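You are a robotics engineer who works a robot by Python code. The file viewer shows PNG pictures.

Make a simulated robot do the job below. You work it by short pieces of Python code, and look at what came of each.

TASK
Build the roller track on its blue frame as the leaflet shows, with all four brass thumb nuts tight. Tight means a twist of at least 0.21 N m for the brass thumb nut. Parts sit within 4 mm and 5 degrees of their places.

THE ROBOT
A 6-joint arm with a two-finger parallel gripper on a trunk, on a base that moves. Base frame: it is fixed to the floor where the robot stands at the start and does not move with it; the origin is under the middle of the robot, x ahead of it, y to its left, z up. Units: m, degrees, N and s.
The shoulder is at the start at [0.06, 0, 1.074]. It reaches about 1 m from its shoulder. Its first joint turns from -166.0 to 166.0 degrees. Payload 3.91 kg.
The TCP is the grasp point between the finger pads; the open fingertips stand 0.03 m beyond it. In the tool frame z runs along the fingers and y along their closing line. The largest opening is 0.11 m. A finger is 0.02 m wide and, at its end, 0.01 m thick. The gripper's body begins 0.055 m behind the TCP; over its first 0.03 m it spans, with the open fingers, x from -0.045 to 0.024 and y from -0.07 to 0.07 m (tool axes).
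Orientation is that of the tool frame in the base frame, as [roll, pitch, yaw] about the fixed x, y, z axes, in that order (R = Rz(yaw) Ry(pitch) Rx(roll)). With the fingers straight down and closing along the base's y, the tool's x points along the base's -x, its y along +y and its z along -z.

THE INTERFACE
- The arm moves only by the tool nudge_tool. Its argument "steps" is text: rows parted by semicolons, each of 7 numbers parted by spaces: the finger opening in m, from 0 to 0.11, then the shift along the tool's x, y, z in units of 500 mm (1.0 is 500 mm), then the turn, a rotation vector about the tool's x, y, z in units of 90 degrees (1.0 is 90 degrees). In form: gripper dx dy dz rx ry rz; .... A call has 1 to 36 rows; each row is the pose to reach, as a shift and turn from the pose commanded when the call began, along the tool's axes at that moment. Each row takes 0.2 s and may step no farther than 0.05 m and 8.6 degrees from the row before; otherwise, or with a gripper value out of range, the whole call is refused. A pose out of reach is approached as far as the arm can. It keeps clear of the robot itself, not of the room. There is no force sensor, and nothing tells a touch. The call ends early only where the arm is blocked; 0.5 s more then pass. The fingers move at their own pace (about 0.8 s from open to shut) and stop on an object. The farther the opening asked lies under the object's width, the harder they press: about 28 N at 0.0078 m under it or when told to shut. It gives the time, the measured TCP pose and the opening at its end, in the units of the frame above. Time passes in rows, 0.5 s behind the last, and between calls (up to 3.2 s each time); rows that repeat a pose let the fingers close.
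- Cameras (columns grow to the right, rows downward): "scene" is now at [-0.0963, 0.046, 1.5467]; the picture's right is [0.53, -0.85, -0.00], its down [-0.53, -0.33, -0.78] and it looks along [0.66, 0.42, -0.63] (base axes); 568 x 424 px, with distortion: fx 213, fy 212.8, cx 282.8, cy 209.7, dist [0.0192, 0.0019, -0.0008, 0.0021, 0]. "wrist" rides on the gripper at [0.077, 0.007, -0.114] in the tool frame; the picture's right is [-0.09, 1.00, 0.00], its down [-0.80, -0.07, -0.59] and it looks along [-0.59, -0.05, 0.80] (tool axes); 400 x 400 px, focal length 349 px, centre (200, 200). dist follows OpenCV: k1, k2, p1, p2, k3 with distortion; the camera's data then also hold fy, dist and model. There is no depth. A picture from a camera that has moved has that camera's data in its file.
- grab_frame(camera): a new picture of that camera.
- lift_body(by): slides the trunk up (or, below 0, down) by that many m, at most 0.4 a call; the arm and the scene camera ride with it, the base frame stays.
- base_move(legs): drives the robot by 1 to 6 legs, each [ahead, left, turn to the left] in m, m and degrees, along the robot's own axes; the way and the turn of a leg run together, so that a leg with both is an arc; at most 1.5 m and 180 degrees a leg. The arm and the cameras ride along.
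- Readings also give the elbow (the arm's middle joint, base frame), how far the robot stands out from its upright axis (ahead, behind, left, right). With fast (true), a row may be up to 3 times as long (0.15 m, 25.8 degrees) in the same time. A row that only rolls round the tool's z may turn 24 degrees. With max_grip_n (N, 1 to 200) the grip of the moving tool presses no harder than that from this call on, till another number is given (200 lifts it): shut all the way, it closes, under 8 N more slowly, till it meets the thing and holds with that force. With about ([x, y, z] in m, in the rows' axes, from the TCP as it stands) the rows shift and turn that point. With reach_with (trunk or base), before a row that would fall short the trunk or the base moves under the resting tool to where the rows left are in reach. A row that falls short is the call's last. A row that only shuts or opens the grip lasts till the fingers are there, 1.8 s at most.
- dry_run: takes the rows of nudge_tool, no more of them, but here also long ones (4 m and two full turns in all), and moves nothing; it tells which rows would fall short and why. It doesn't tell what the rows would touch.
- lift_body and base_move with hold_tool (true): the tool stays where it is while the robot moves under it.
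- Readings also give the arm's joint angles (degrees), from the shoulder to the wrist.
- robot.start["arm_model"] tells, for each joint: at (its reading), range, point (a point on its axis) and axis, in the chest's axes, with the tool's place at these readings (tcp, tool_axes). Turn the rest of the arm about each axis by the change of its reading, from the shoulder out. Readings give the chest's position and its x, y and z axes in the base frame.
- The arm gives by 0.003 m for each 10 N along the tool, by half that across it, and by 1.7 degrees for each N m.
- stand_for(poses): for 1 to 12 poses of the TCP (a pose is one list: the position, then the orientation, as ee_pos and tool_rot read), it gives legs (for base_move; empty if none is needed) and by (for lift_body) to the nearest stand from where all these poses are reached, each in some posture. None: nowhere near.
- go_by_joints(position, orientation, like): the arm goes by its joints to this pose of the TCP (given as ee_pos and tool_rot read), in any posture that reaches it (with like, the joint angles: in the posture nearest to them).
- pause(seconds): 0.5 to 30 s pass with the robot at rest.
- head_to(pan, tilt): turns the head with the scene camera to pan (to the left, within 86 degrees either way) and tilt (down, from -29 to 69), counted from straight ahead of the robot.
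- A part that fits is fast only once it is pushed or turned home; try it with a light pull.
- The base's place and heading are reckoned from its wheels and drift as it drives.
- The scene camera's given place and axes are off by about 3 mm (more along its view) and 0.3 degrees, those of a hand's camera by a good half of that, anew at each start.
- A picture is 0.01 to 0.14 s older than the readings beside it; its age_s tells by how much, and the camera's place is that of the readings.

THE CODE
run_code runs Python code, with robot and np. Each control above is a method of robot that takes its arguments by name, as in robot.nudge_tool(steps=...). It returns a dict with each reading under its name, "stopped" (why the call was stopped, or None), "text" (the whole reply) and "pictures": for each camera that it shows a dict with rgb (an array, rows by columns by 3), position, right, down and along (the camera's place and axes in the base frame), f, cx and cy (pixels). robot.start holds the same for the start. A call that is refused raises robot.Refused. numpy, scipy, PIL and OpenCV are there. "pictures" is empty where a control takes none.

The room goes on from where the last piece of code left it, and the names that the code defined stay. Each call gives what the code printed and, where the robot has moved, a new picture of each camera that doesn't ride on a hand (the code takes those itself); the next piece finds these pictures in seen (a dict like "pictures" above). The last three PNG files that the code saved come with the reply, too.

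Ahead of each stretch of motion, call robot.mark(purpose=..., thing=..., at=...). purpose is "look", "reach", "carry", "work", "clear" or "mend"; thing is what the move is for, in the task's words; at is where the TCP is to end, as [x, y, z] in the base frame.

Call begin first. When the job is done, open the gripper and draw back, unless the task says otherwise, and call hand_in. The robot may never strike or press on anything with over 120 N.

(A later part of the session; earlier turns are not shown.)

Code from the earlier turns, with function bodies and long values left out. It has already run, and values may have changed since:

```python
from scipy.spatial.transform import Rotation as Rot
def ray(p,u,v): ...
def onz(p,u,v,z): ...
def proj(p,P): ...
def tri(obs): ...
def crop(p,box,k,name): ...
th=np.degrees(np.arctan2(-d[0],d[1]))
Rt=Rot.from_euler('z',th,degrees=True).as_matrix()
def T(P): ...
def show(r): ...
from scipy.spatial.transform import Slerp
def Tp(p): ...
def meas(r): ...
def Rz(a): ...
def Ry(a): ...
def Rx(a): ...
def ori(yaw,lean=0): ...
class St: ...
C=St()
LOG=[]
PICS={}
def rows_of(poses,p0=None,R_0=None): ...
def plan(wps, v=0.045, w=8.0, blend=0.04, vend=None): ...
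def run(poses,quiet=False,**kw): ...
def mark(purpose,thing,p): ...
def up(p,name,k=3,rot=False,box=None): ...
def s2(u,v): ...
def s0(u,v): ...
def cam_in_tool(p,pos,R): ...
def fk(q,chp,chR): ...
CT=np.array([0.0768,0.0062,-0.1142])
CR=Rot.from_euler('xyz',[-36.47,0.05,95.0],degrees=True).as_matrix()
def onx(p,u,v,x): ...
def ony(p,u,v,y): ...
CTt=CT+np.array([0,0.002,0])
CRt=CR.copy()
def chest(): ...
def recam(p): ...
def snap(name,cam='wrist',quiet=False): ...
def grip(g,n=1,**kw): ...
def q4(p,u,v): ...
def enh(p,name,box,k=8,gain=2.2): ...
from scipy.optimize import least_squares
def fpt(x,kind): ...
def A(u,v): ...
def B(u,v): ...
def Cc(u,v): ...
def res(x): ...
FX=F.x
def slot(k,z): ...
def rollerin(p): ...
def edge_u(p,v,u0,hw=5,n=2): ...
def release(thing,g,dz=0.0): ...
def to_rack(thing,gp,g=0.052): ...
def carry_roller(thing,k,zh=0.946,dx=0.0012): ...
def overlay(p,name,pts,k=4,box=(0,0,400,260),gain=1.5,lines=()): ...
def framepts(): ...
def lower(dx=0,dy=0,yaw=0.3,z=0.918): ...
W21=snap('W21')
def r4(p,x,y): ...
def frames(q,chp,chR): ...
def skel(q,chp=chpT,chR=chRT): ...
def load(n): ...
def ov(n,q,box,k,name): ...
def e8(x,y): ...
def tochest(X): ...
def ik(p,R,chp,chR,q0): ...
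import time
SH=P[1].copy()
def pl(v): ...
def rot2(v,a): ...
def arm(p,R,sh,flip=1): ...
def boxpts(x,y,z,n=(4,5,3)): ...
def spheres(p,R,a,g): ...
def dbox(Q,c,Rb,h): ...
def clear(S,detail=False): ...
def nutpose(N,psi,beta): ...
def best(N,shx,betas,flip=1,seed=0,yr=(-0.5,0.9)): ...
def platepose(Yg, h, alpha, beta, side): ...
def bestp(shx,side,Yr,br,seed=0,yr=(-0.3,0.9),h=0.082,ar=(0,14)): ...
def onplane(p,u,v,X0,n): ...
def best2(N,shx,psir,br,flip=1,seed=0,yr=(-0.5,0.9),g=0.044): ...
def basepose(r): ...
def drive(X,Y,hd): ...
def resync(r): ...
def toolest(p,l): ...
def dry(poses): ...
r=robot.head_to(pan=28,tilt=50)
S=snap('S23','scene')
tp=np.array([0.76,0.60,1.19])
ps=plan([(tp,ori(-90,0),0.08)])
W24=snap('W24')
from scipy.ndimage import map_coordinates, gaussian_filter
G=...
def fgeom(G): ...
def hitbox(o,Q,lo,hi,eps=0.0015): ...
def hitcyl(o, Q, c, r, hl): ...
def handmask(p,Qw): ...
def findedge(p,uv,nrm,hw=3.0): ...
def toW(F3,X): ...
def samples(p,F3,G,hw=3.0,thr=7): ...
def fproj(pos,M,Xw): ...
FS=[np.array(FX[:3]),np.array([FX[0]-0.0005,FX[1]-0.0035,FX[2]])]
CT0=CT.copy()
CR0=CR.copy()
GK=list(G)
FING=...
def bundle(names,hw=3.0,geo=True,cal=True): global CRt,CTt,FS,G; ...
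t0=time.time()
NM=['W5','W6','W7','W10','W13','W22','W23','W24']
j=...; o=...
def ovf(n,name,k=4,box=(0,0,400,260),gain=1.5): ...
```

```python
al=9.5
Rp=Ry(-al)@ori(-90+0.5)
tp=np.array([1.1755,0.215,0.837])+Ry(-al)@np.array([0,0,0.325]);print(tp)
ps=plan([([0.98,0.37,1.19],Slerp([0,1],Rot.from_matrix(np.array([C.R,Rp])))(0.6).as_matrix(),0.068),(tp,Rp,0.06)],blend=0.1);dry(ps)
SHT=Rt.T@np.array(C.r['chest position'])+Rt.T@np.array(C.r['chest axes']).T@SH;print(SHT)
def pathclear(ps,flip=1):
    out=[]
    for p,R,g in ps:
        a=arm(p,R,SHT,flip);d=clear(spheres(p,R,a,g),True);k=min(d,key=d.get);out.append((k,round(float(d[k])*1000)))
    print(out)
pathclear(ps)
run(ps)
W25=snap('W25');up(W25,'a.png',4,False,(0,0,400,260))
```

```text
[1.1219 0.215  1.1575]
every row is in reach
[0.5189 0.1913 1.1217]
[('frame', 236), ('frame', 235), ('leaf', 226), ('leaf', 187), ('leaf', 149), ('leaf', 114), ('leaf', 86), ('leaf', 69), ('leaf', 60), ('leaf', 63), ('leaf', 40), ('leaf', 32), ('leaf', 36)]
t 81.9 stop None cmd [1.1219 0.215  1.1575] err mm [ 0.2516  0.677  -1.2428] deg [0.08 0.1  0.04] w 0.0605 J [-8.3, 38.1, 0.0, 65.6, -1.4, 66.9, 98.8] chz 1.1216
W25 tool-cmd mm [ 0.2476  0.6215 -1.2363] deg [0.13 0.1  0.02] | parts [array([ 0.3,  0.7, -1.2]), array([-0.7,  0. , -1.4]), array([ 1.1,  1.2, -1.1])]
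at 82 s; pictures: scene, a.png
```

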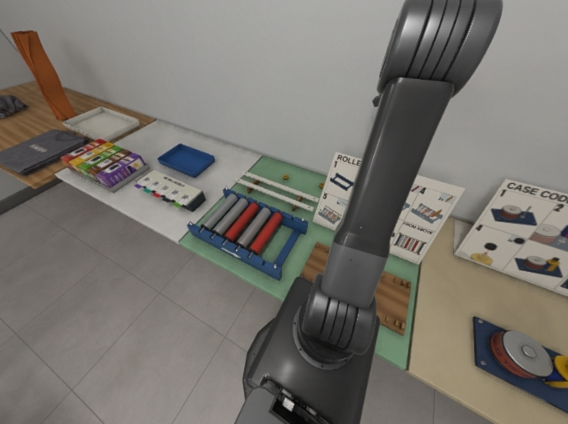

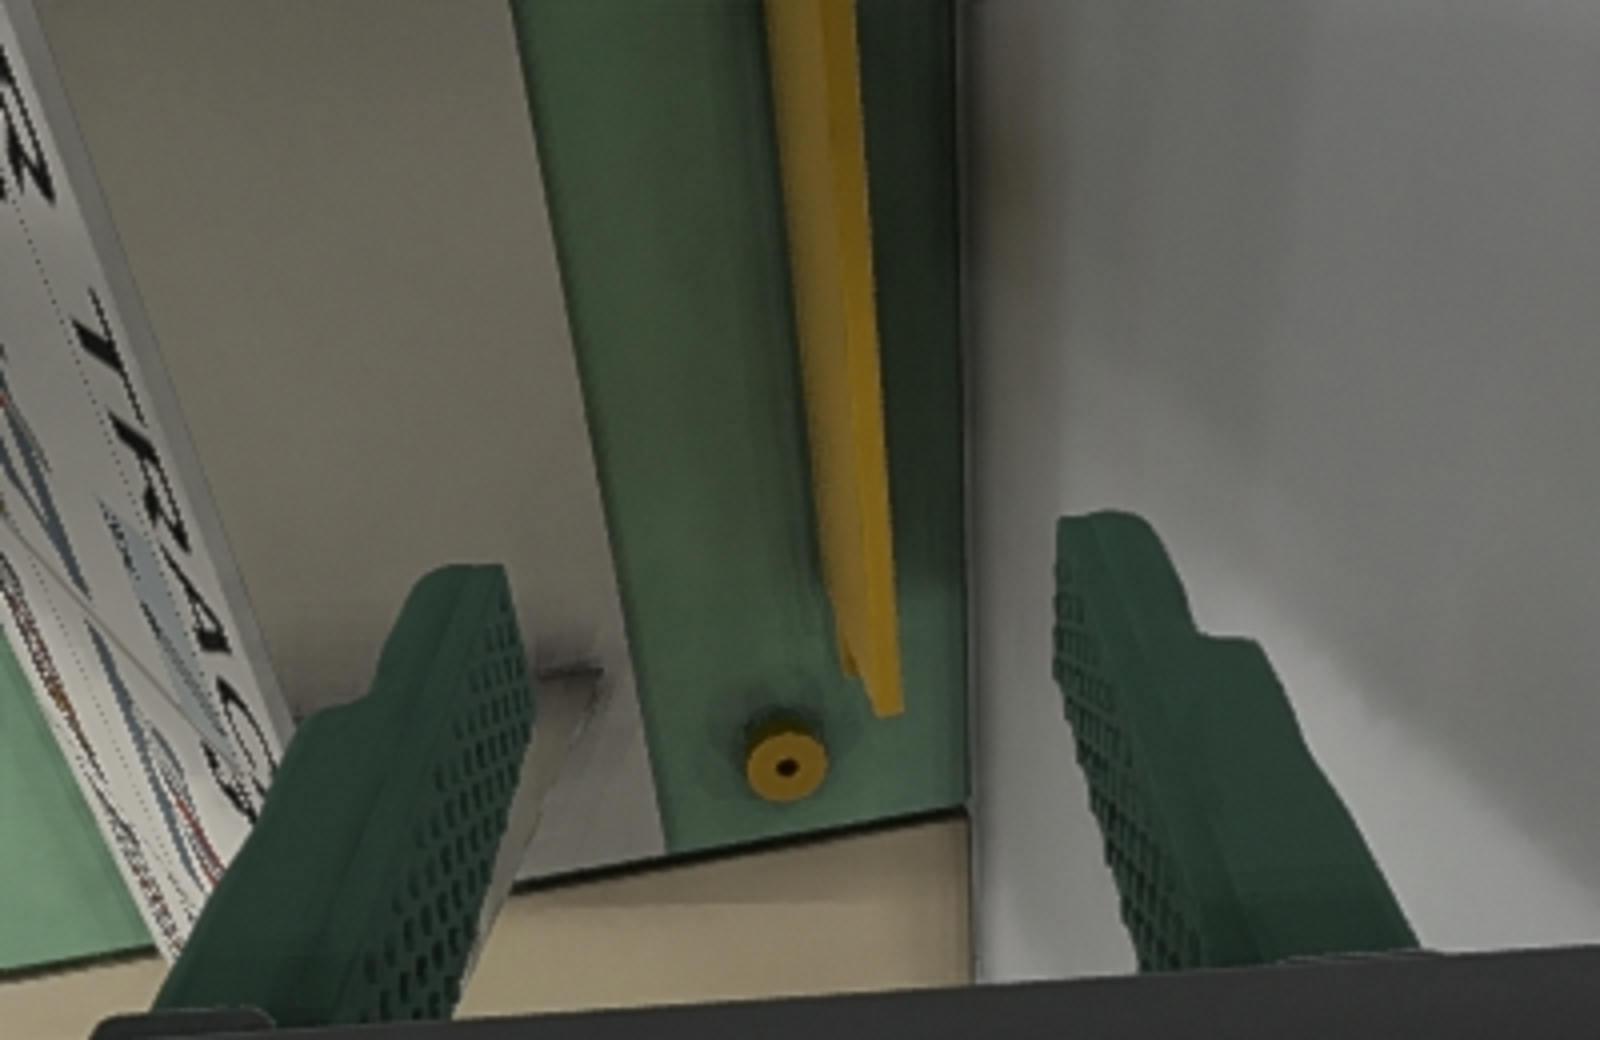

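```python
def restand(p,a,b):
    q=dict(p);Rr=Rz(FS[b][2]-FS[a][2]);ca=np.r_[FS[a][:2],0];cb=np.r_[FS[b][:2],0]
    q['position']=Rr@(p['position']-ca)+cb
    for k in('right','down','along'): q[k]=Rr@p[k]
    return q
V21=restand(W21,0,1)
print('nutD',tri([r4(V21,923,88),q4(W25,787,767)]))
for n,x,y,z in [('top far f',877,716,0.925),('top far b',903,714,0.925),('top near f',822,5,0.925),('top near b',853,5,0.925),('bot f',766,5,0.837),('bot f',812,480,0.837),('wall',960,5,.837),('wall',966,800,.837),('base',510,5,0.84),('base',665,845,0.84),('leaf top',5,5,1.10),('leaf top b',30,5,1.098),('leaf top',275,720,1.10),('leaf top b',295,715,1.098),('gus',602,672,0.84),('lug',850,677,0.866)]: print(n,onz(*q4(W25,x,y),z))
def a12(x,y): return (V21,400-(160+x/12),400-(140+y/12))
xf=onz(*q4(W25,822,5),0.925)[0]
for n,x,y in [('top near',266,527),('bot near',303,1185),('lug root top',286,972),('lug root bot',293,1050),('lug tip top',243,1075),('lug tip bot',243,1143),('top edge far',515,128),('far side',637,135),('far bot',645,515),('farlug top',668,282)]:
    print(n,onx(*a12(x,y),xf),onx(*a12(x,y),xf+0.001))
enh(W25,'a.png',(175,130,255,210),14,1.8)
```

```text
nutD (array([1.1525, 0.0044, 0.8552]), [0.0005494072754993945, 0.0005494072754994012])
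top far f [1.1735 0.0658 0.925 ]
top far b [1.1814 0.0651 0.925 ]
top near f [1.1701 0.2523 0.925 ]
top near b [1.177  0.2516 0.925 ]
bot f [1.1697 0.2435 0.837 ]
bot f [1.172  0.1047 0.837 ]
wall [1.2242 0.2382 0.837 ]
wall [ 1.2232 -0.0379  0.837 ]
base [1.1011 0.2505 0.84  ]
base [ 1.1034 -0.0334  0.84  ]
leaf top [1.0577 0.2809 1.1   ]
leaf top b [1.0594 0.2805 1.098 ]
leaf top [1.0589 0.1956 1.1   ]
leaf top b [1.0611 0.1947 1.098 ]
gus [1.0921 0.0462 0.84  ]
lug [1.1756 0.0445 0.866 ]
top near [1.1701 0.2579 0.9254] [1.1711 0.2551 0.924 ]
bot near [1.1701 0.2599 0.8369] [1.1711 0.2572 0.8348]
lug root top [1.1701 0.261  0.8683] [1.1711 0.2582 0.8664]
lug root bot [1.1701 0.2603 0.8568] [1.1711 0.2576 0.8549]
lug tip top [1.1701 0.2778 0.8646] [1.1711 0.2752 0.8627]
lug tip bot [1.1701 0.2794 0.8562] [1.1711 0.2768 0.8542]
top edge far [1.1701 0.1501 0.9328] [1.1711 0.1466 0.9314]
far side [1.1701 0.0833 0.9068] [1.1711 0.0793 0.9053]
far bot [1.1701 0.0822 0.8431] [1.1711 0.0782 0.8411]
farlug top [1.1701 0.0649 0.8755] [1.1711 0.0608 0.8737]
at 82 s; pictures: a.png
```

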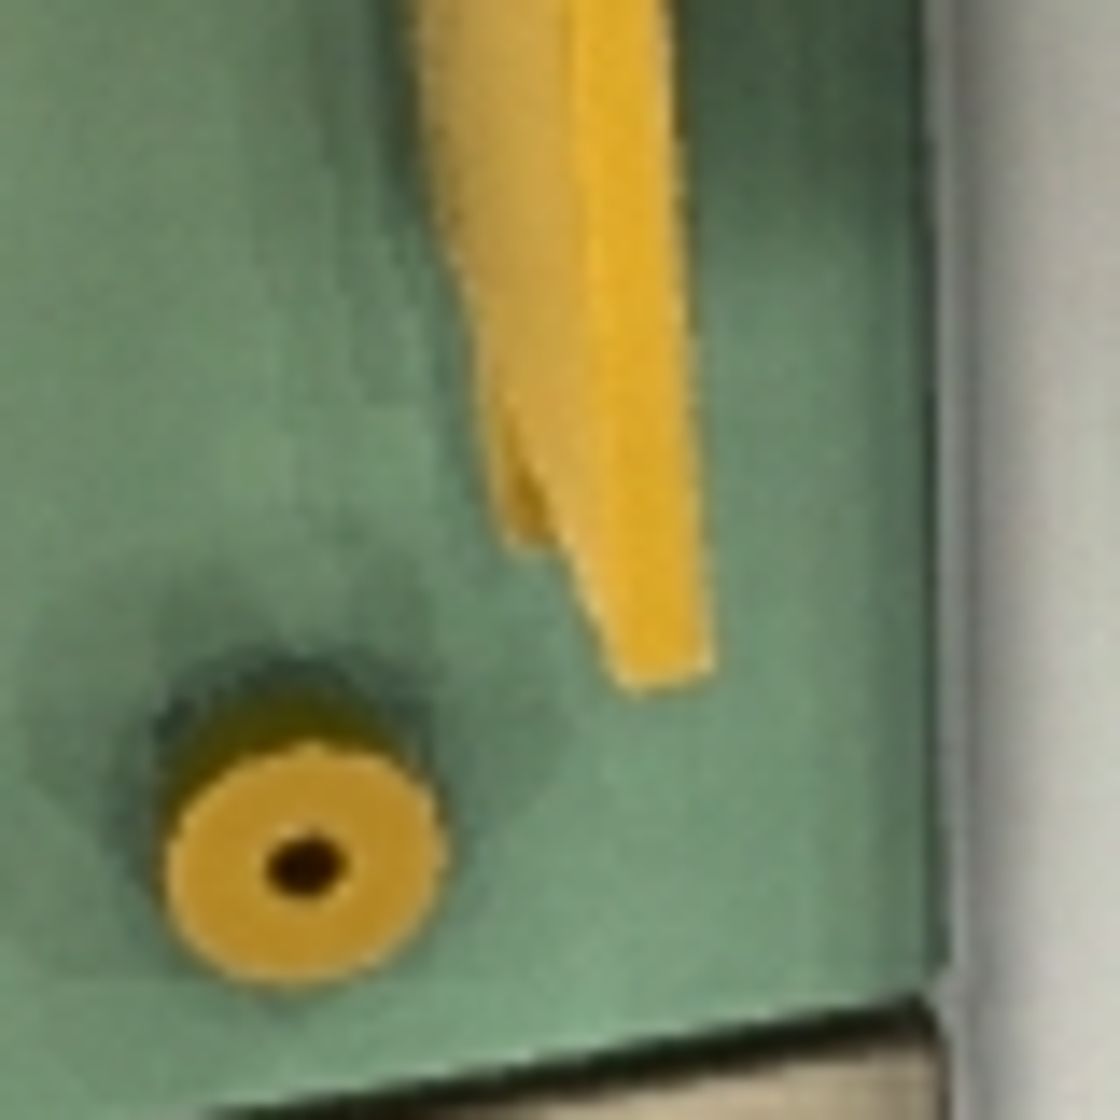

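```python
Ra=Rz(1.0)@Ry(-al);Rp=Ra@ori(-90)
PB=np.array([1.1755,0.1625,0.8375])
def ax(h): return PB+Ra@np.array([0,0,h])
ps=plan([(ax(0.17)+[0,-0.0005,0],Rp,0.054,0.035),(ax(0.081)+[0,-0.0005,0],Rp,0.054,0.02)],blend=0.04);pathclear(ps);dry(ps)
mark('reach','yellow stop plate',ax(0.081))
run(ps)
W26=snap('W26');enh(W26,'a.png',(0,0,400,260),4,1.5)
```

```text
[('leaf', 29), ('leaf', 23), ('leaf', 27), ('leaf', 7), ('leaf', 7), ('leaf', 7), ('leaf', 16), ('wall', 18), ('wall', 14), ('wall', 11), ('wall', 10)]
every row is in reach
t 84.8 stop None cmd [1.1621 0.1618 0.9174] err mm [ 0.6379  2.1939 -1.4891] deg [0.3  0.21 0.13] w 0.0543 J [-2.7, 60.4, 0.0, 66.9, -0.1, 43.2, 92.3] chz 1.1209
W26 tool-cmd mm [ 1.1518  1.6748 -1.619 ] deg [0.31 0.17 0.04] | parts [array([ 0.6,  2.2, -1.5]), array([ 0.5,  1.6, -1.3]), array([ 2.3,  1.2, -2.1])]
at 85 s; pictures: scene, a.png
```

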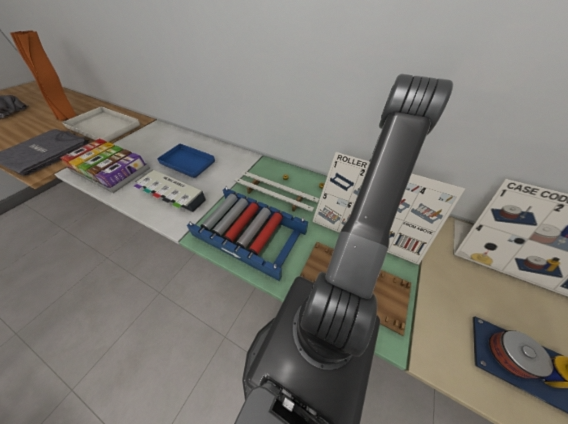

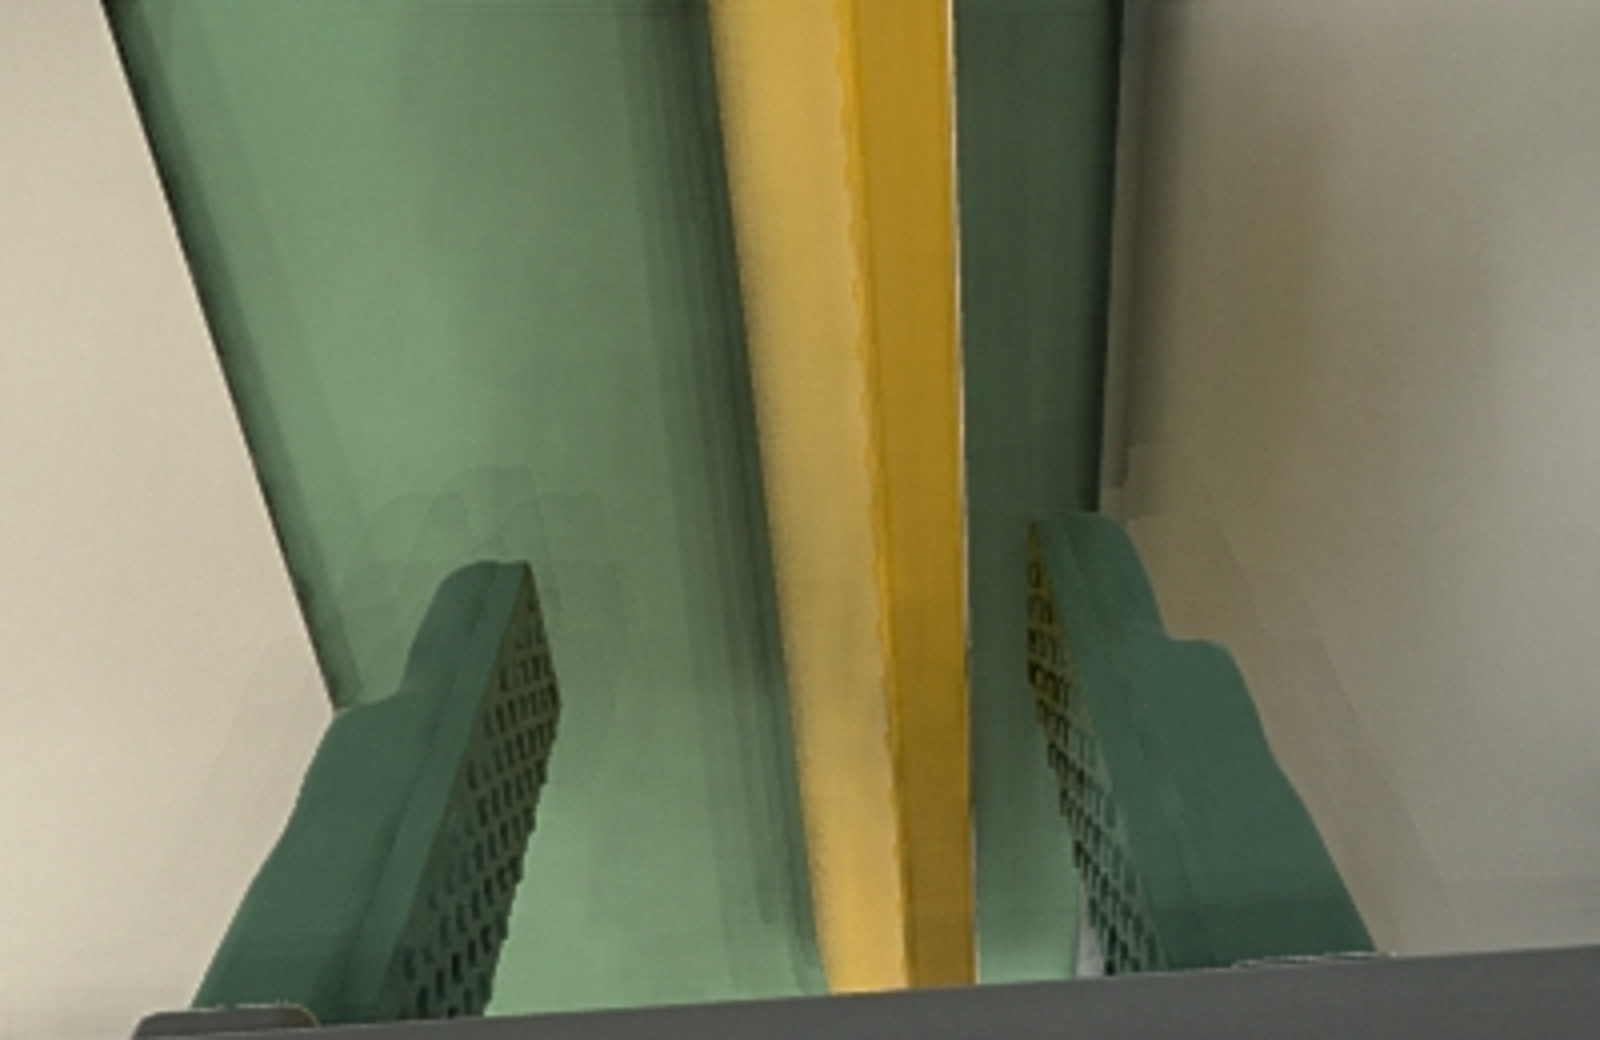

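```python
for n,x,y,z in [('bot f',708,5,0.837),('bot f',828,990,0.837),('top b',953,5,0.925),('top b',976,980,0.925),('top f',853,5,0.925),('top f',910,980,0.925),('wall',1122,5,0.837)]: print(n,onz(*q4(W26,x,y),z))
run([(C.p.copy(),C.R.copy(),g) for g in (0.038,0.028,0.018,0.009,0.0)])
W27=snap('W27');enh(W27,'a.png',(0,0,400,260),4,1.5)
```

```text
bot f [1.1706 0.2198 0.837 ]
bot f [1.1754 0.0549 0.837 ]
top b [1.1784 0.2275 0.925 ]
top b [1.1803 0.1371 0.925 ]
top f [1.1716 0.2281 0.925 ]
top f [1.1732 0.1387 0.925 ]
wall [1.223  0.2151 0.837 ]
t 87.2 stop None cmd [1.1621 0.1618 0.9174] err mm [ 0.7713  2.241  -1.7891] deg [0.   0.   0.03] w 0.0077 J [-2.8, 60.4, 0.0, 67.1, -0.6, 42.9, 92.8] chz 1.1209
W27 tool-cmd mm [ 1.1066  1.5171 -1.8481] deg [-0.    0.02 -0.  ] | parts [array([ 0.8,  2.2, -1.8]), array([ 0.5,  1.6, -1.7]), array([ 2.1,  0.7, -2. ])]
at 87 s; pictures: scene, a.png
```

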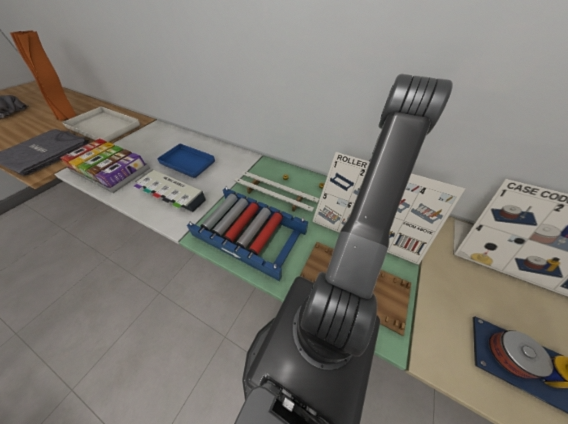

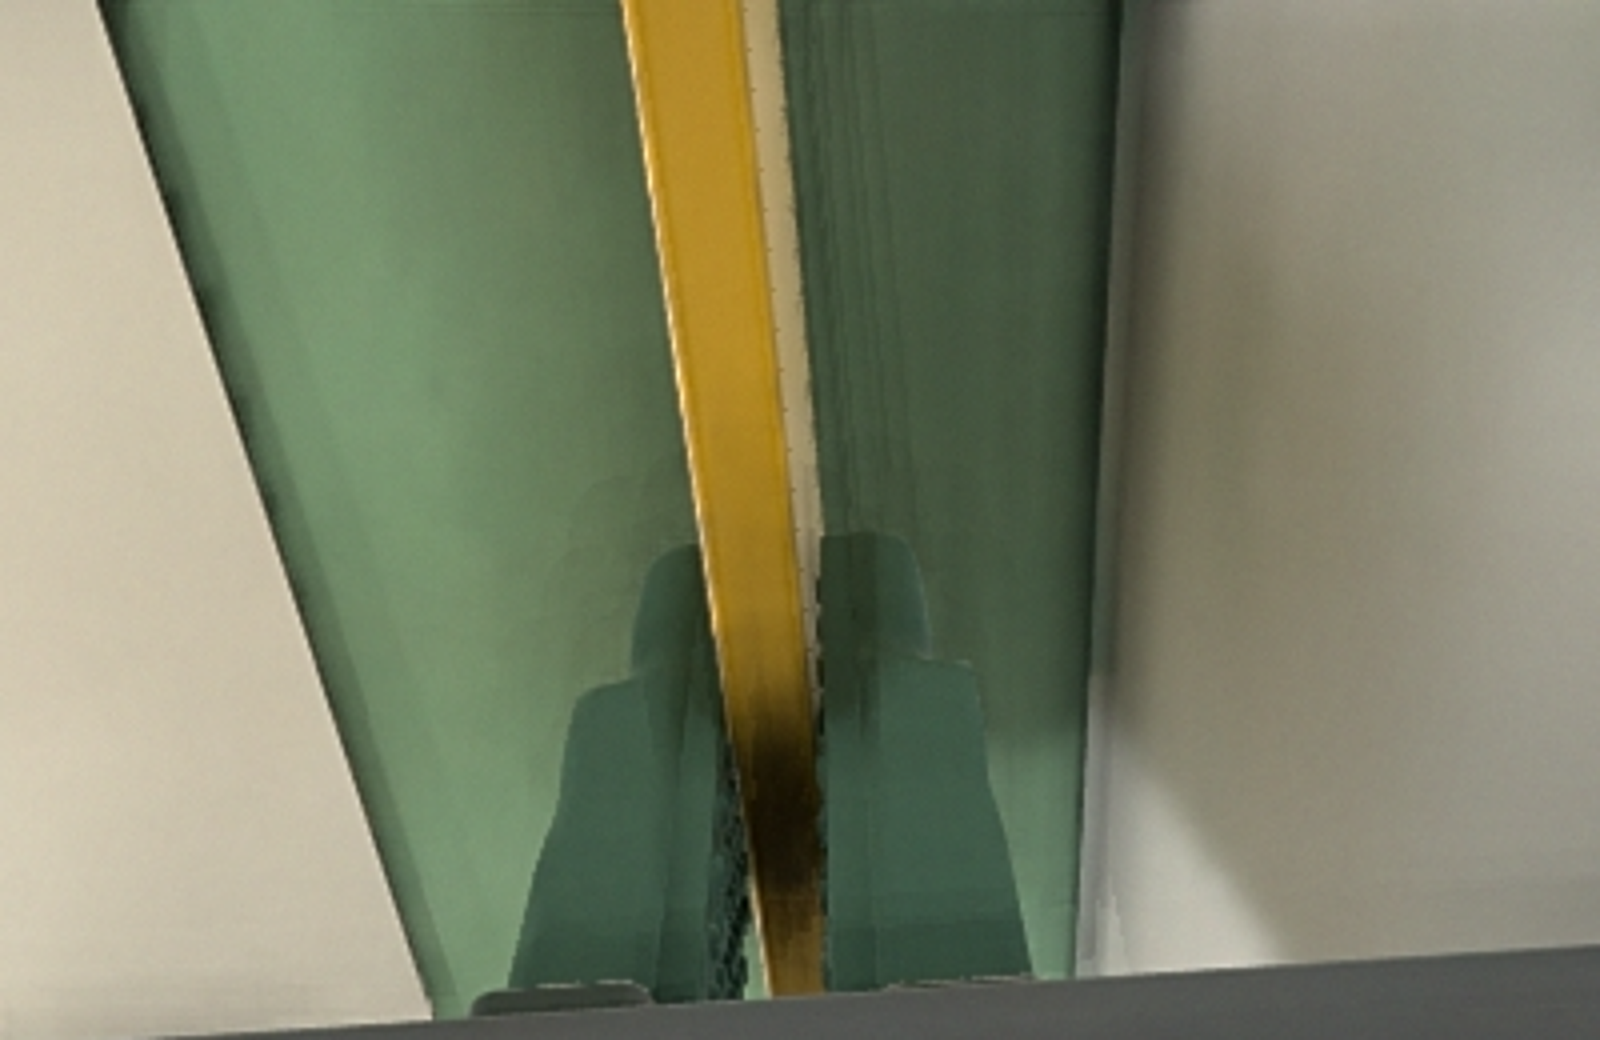

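```python
F1=FS[1]
def fr(x,y,z): return toW(F1,np.array([x,y,z]))
tp=fr(0,G['y6'],1.06);Rf=ori(F1[2])
sl=Slerp([0,1],Rot.from_matrix(np.array([Rp,Rf])))
ps=plan([(ax(0.17)+[0.005,0,0],Rp,0,0.025),(ax(0.395)+[0.02,0,0],Rp,0,0.04),([0.93,0.31,1.235],sl(0.45).as_matrix(),0),(tp+[0.01,-0.005,0.09],sl(0.95).as_matrix(),0),(tp,Rf,0,0.035)],blend=0.05)
pathclear(ps);dry(ps)
PL=boxpts((-0.119,0.119),(-0.004,0.004),(-0.009,0.08),(9,2,3))
print([round(clear(np.c_[np.vstack([PL@R.T+p,np.tile(p+[0,0,.1],(12,1))]),np.zeros(len(PL)+12)])*1000) for p,R,g in ps])
mark('carry','yellow stop plate',fr(0,G['y6'],0.956))
run(ps)
W28=snap('W28');W28.update(stand=1,rollers=[1,2,3,4,5],held=[((-0.12,-0.006,-0.011),(0.12,0.006,0.082))],tool0=W28['tool'])
def locate(p,hws=(3.5,2.5,2),sig=(0.7,0.08),quiet=False):
    # tool pose from the frame's edges, with the readings as prior
    F3=FS[p['stand']];segs,_=fgeom(G);x=np.zeros(6)
    for hw in hws:
        I,Tt,uv,nr=samples(p,F3,G,hw);X=toW(F3,segs[I,0]+(segs[I,1]-segs[I,0])*Tt[:,None])
        def tl(x): return p['tool0'][0]+x[:3]/1000,Rot.from_rotvec(x[3:],degrees=True).as_matrix()@p['tool0'][1]
        def res(x):
            tp,tR=tl(x);e=((fproj(tp+tR@CTt,tR@CRt,X)-uv)*nr).sum(1)
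            return np.r_[np.sign(e)*np.sqrt(np.log1p((e/0.5)**2))*0.8,x[:3]/sig[0],x[3:]/sig[1]]
        o=least_squares(res,x);x=o.x;p['tool']=tl(x);recam(p)
    if not quiet: print('locate n',len(I),'shift',x.round(2),'sd',np.sqrt(np.diag(np.linalg.inv(o.jac.T@o.jac))).round(2),'tool in frame mm',(Rz(-F3[2])@(p['tool'][0]-[F3[0],F3[1],0])*1000).round(2),'rot',Rot.from_matrix(p['tool'][1]@ori(F3[2]).T).as_rotvec(degrees=True).round(2))
locate(W28);ovf('W28','a.png')
S=snap('S28','scene');up(S,'b.png',8,False,(180,170,340,300))
```

```text
[('wall', 11), ('wall', 14), ('wall', 17), ('leaf', 14), ('leaf', 20), ('wall', 27), ('wall', 31), ('wall', 35), ('wall', 41), ('wall', 56), ('wall', 82), ('leaf', 105), ('leaf', 113), ('leaf', 129), ('leaf', 150), ('leaf', 170), ('g1', 184), ('g1', 188), ('g1', 201), ('frame', 209), ('frame', 186), ('frame', 158), ('frame', 123), ('frame', 106)]
every row is in reach
[13, 38, 47, 50, 54, 58, 62, 66, 72, 67, 47, 49, 53, 57, 64, 74, 87, 99, 105, 124, 130, 101, 67, 50]
t 93.2 stop None cmd [0.7329 0.4412 1.06  ] err mm [-0.5669  2.2186 -1.3   ] deg [ 0.2  -0.2  -0.08] w 0.0077 J [-60.4, 18.6, 0.0, 114.1, -0.2, 47.0, 60.7] chz 1.1225
W28 tool-cmd mm [-0.0927  1.4071 -0.901 ] deg [ 0.16 -0.25 -0.14] | parts [array([-0.6,  2.2, -1.3]), array([-0.1,  1.3,  0.4]), array([ 0.3,  0.7, -1.8])]
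locate n 38 shift [-0.5  -1.62 -0.21 -0.09  0.02  0.  ] sd [0.41 0.3  0.44 0.07 0.07 0.07] tool in frame mm [  -0.6  -142.69 1058.89] rot [ 0.07 -0.23 -0.13]
at 93 s; pictures: scene, a.png, b.png
```

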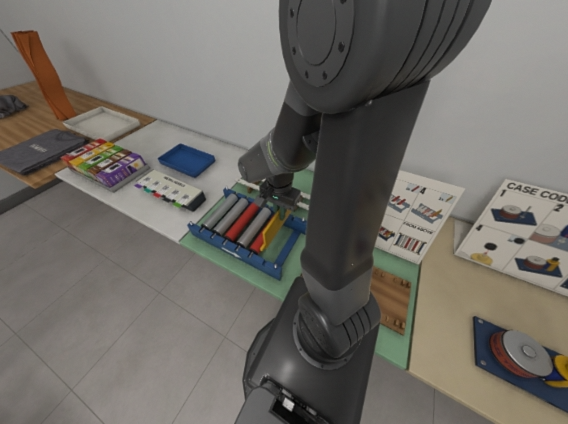

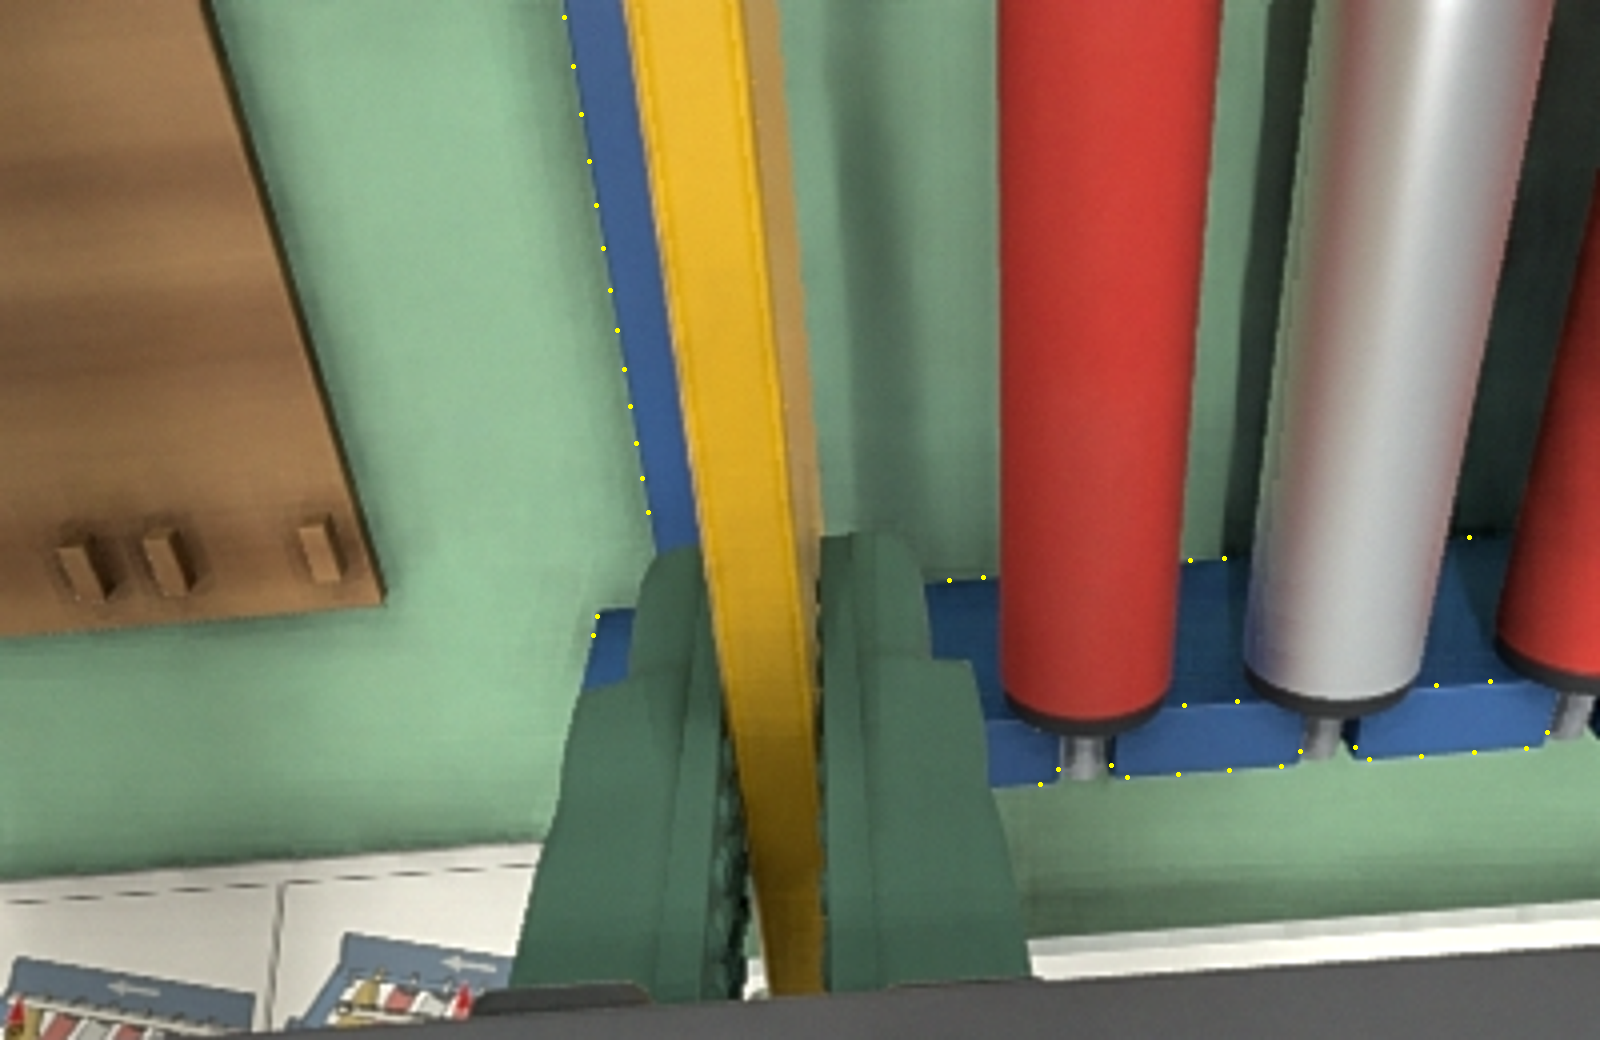

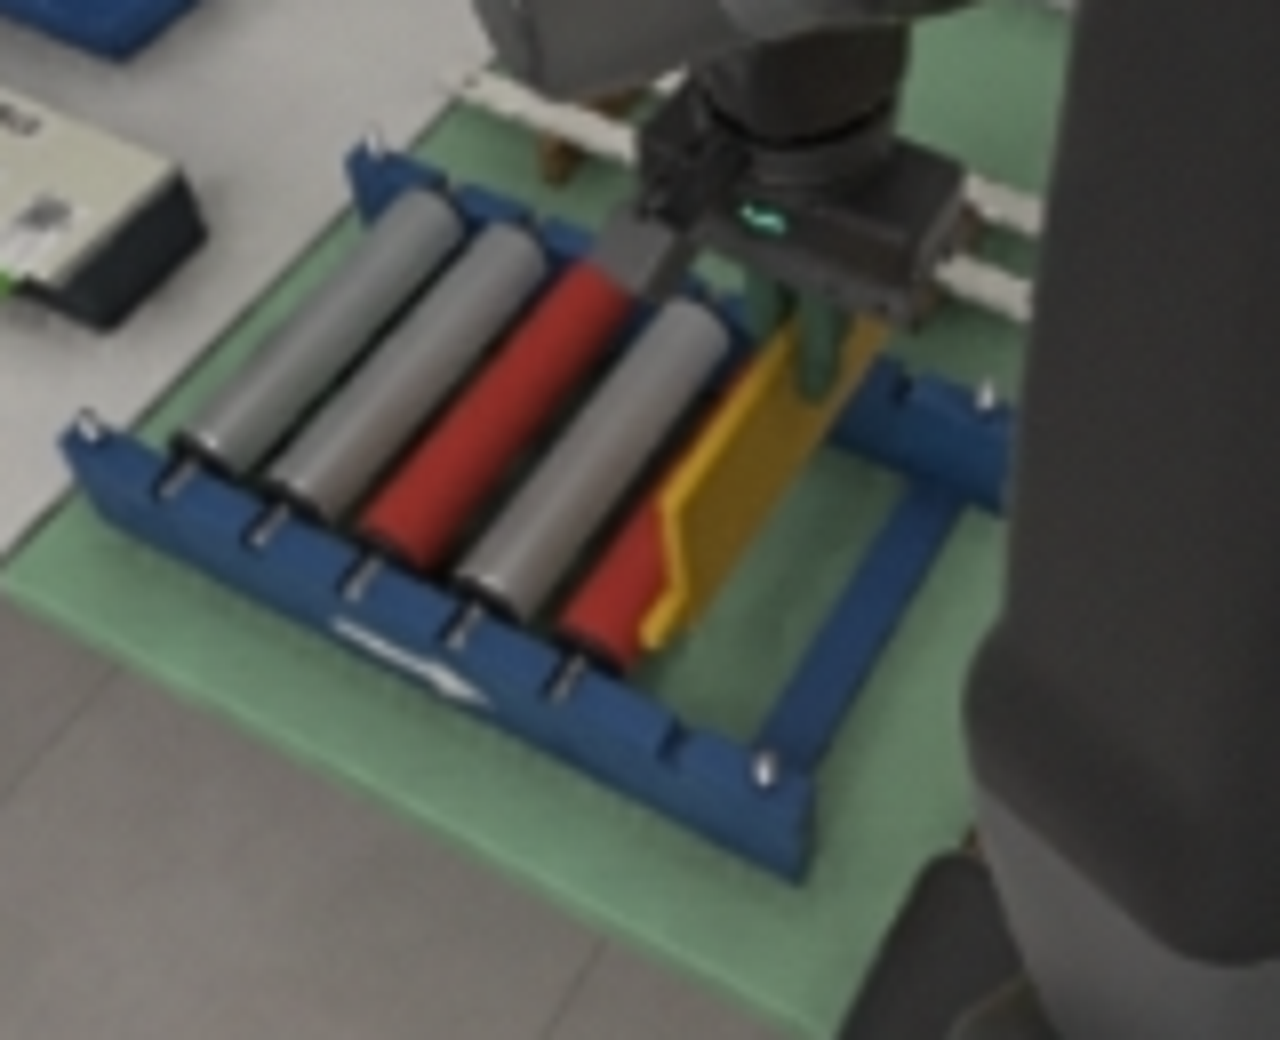

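```python
def ctool(): return dict(position=CTt,right=CRt[:,0],down=CRt[:,1],along=CRt[:,2],f=348.8,cx=200.,cy=200.)
ct=ctool()
for v in (3,40,80,120,235):
    ul=edge_u(W28,v,155.5+v*0.152,4,1);ub=edge_u(W28,v,194.3+v*0.084,3,1)
    print(v,(onz(ct,ul,v+.5,-0.0085)*1000).round(2),(onz(ct,ub,v+.5,0.079)*1000).round(2) if v<130 else '')
print([(onz(ct,u/4,v/4,-0.0085)*1000).round(2) for u,v in[(745,5),(790,450),(823,985)]])
Rf2=Rz(0.1)@Ry(0.15)@Rf
tp=C.p+[-0.0002,0.0,0];tp[2]=0.975
run(plan([(np.r_[tp[:2],1.0],Rf2,0,0.025),(tp,Rf2,0,0.012)]))
W29=snap('W29');W29.update(stand=1,rollers=[1,2,3,4,5],held=W28['held'],tool0=W29['tool']);locate(W29);ovf('W29','a.png',3)
S=snap('S29','scene');up(S,'b.png',12,False,(220,190,320,290))
```

```text
3 [65.52 -4.33 -8.5 ] [54.08  3.92 79.  ]
40 [56.35 -4.22 -8.5 ] [37.33  3.85 79.  ]
80 [45.18 -4.3  -8.5 ] [16.88  3.72 79.  ]
120 [32.38 -4.24 -8.5 ] [-6.55  3.93 79.  ]
235 [-17.46  -3.71  -8.5 ] 
[array([65.33,  3.64, -8.5 ]), array([34.37,  3.75, -8.5 ]), array([-23.98,   1.78,  -8.5 ])]
t 94.8 stop None cmd [0.7327 0.4412 0.975 ] err mm [ 0.7742  0.8965 -1.5   ] deg [ 0.2  -0.35 -0.18] w 0.0077 J [-60.2, 31.4, 0.0, 118.1, -0.2, 30.2, 60.6] chz 1.1225
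W29 tool-cmd mm [ 1.4835  0.8691 -1.1316] deg [ 0.11 -0.36 -0.23] | parts [array([ 0.8,  0.9, -1.5]), array([1.4, 1.4, 0.1]), array([ 2.2,  0.3, -2. ])]
locate n 14 shift [-0.19 -1.13  0.1  -0.04  0.01 -0.  ] sd [0.55 0.25 0.62 0.08 0.08 0.08] tool in frame mm [   1.09 -142.74  973.96] rot [ 0.08 -0.21 -0.13]
at 95 s; pictures: scene, a.png, b.png
```

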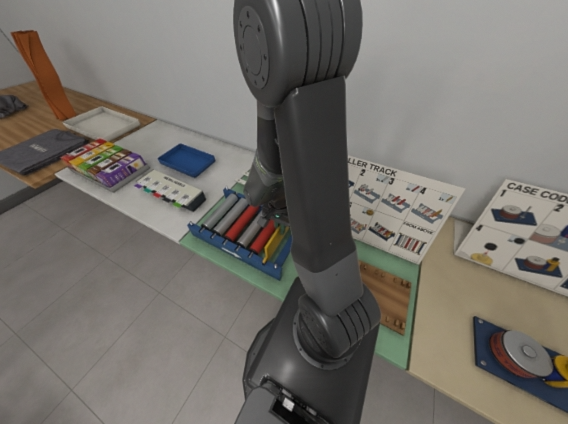

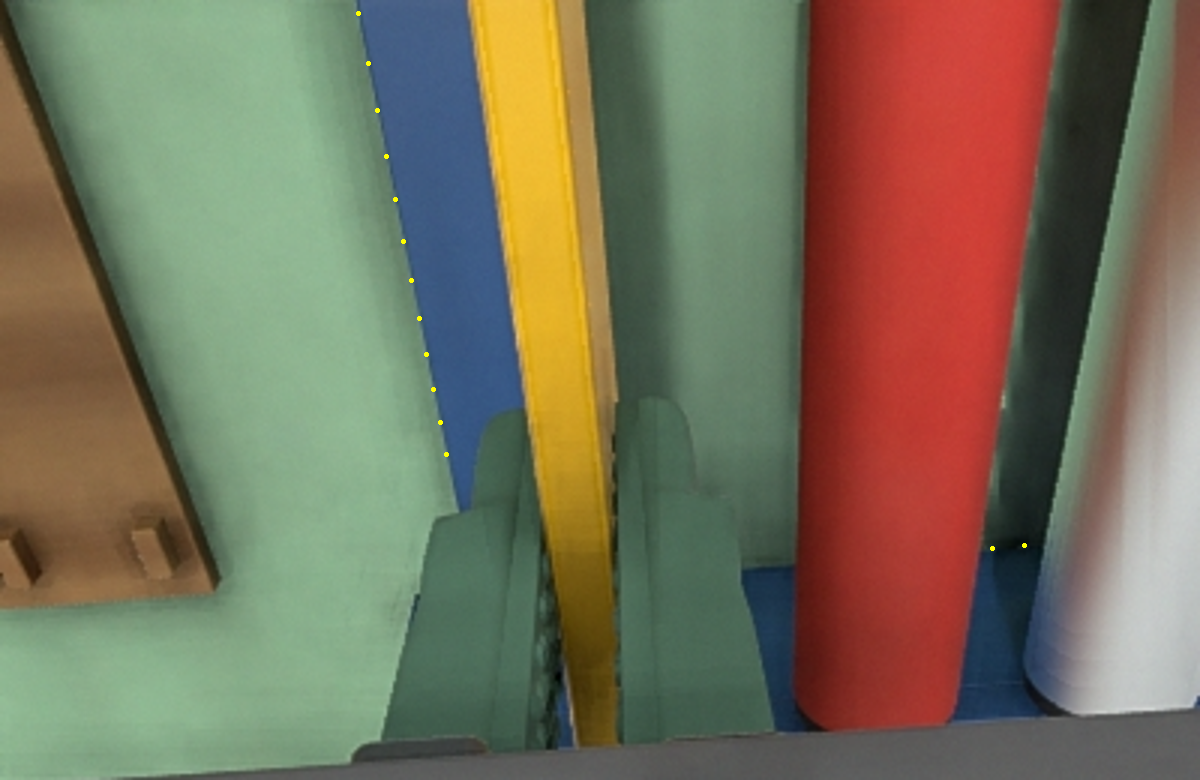

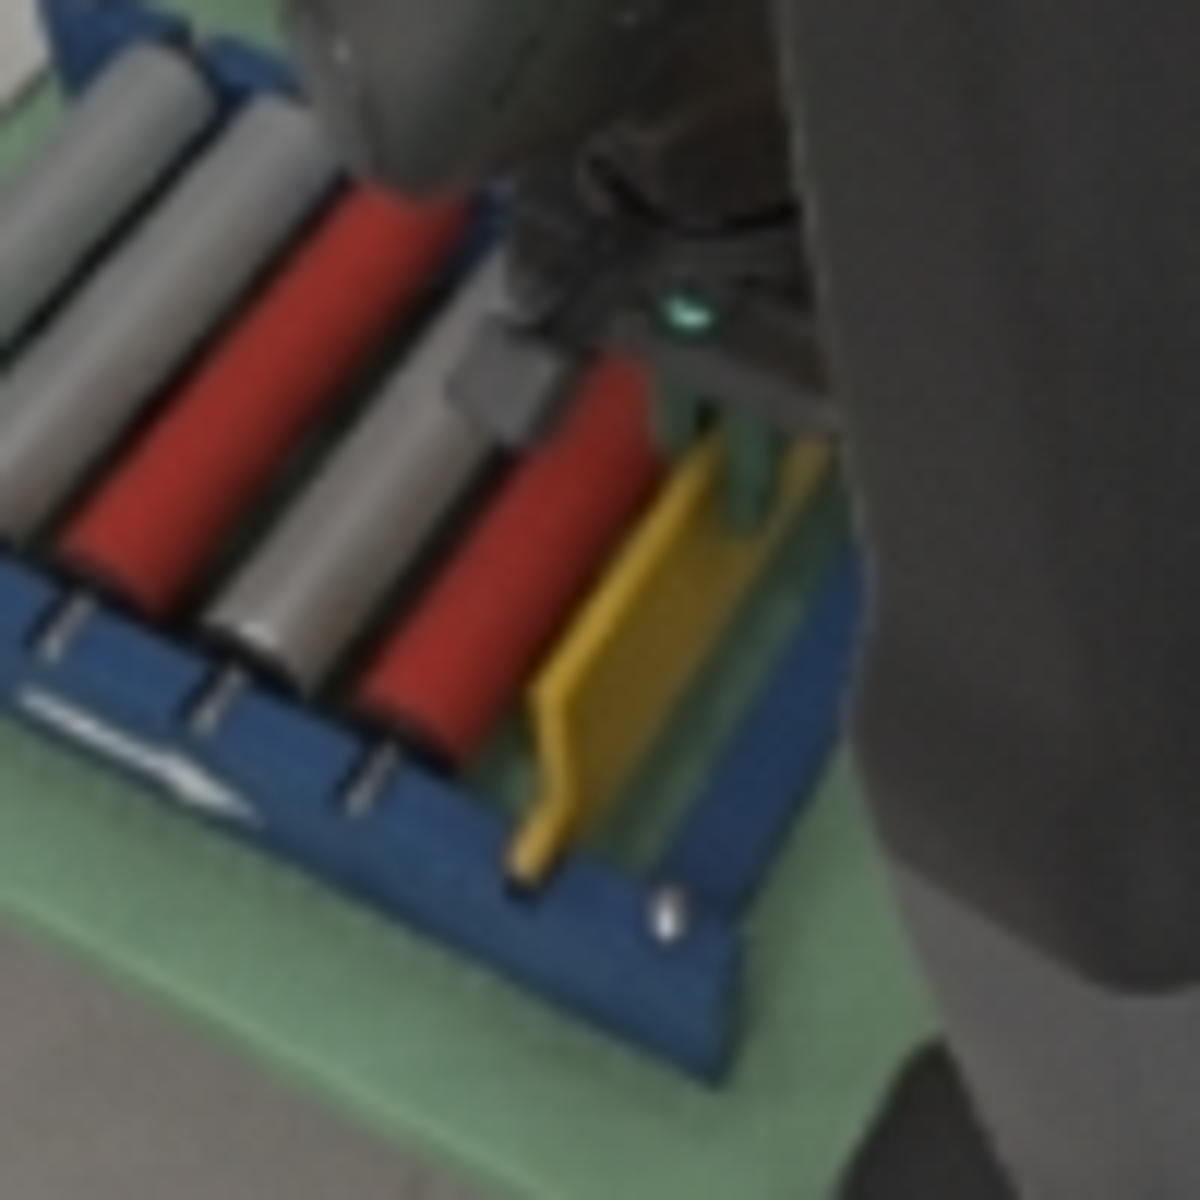

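```python
Rf3=Rz(0.13)@Ry(0.1)@Rf2
tp=C.p+[-0.0016,0.0003,0]
run(plan([(tp-[0,0,0.004],Rf3,0,0.005),(np.r_[tp[:2],0.956],Rf3,0,0.005)],blend=0.002))
W30=snap('W30');W30.update(stand=1,rollers=[1,2,3,4,5],held=W28['held'],tool0=W30['tool']);locate(W30);ovf('W30','a.png',3)
for v in (3,80,120):
    ul=edge_u(W30,v,155.5+v*0.152,4,1);ub=edge_u(W30,v,194.3+v*0.084,3,1)
    print(v,(onz(ct,ul,v+.5,-0.0085)*1000).round(2),(onz(ct,ub,v+.5,0.079)*1000).round(2) if v<130 else '')
S=snap('S30','scene');up(S,'b.png',12,False,(220,190,320,290))
```

```text
t 96.1 stop None cmd [0.7311 0.4415 0.956 ] err mm [0.8485 0.8832 0.9   ] deg [ 0.1   0.05 -0.11] w 0.0077 J [-60.3, 34.5, 0.0, 118.4, 0.6, 27.1, 59.7] chz 1.1225
W30 tool-cmd mm [0.9638 1.2696 0.3652] deg [ 0.08 -0.01 -0.1 ] | parts [array([0.8, 0.9, 0.9]), array([0.9, 1.3, 0.6]), array([ 1.1,  1.6, -0.4])]
locate n 11 shift [ 0.01 -1.08  0.25 -0.03 -0.   -0.  ] sd [0.7  0.25 0.68 0.08 0.08 0.08] tool in frame mm [  -0.82 -141.97  956.61] rot [0.05 0.24 0.13]
3 [65.51 -4.26 -8.5 ] [54.08  3.91 79.  ]
80 [45.18 -4.29 -8.5 ] [16.87  3.83 79.  ]
120 [32.38 -4.21 -8.5 ] [-6.56  4.   79.  ]
at 96 s; pictures: scene, a.png, b.png
```

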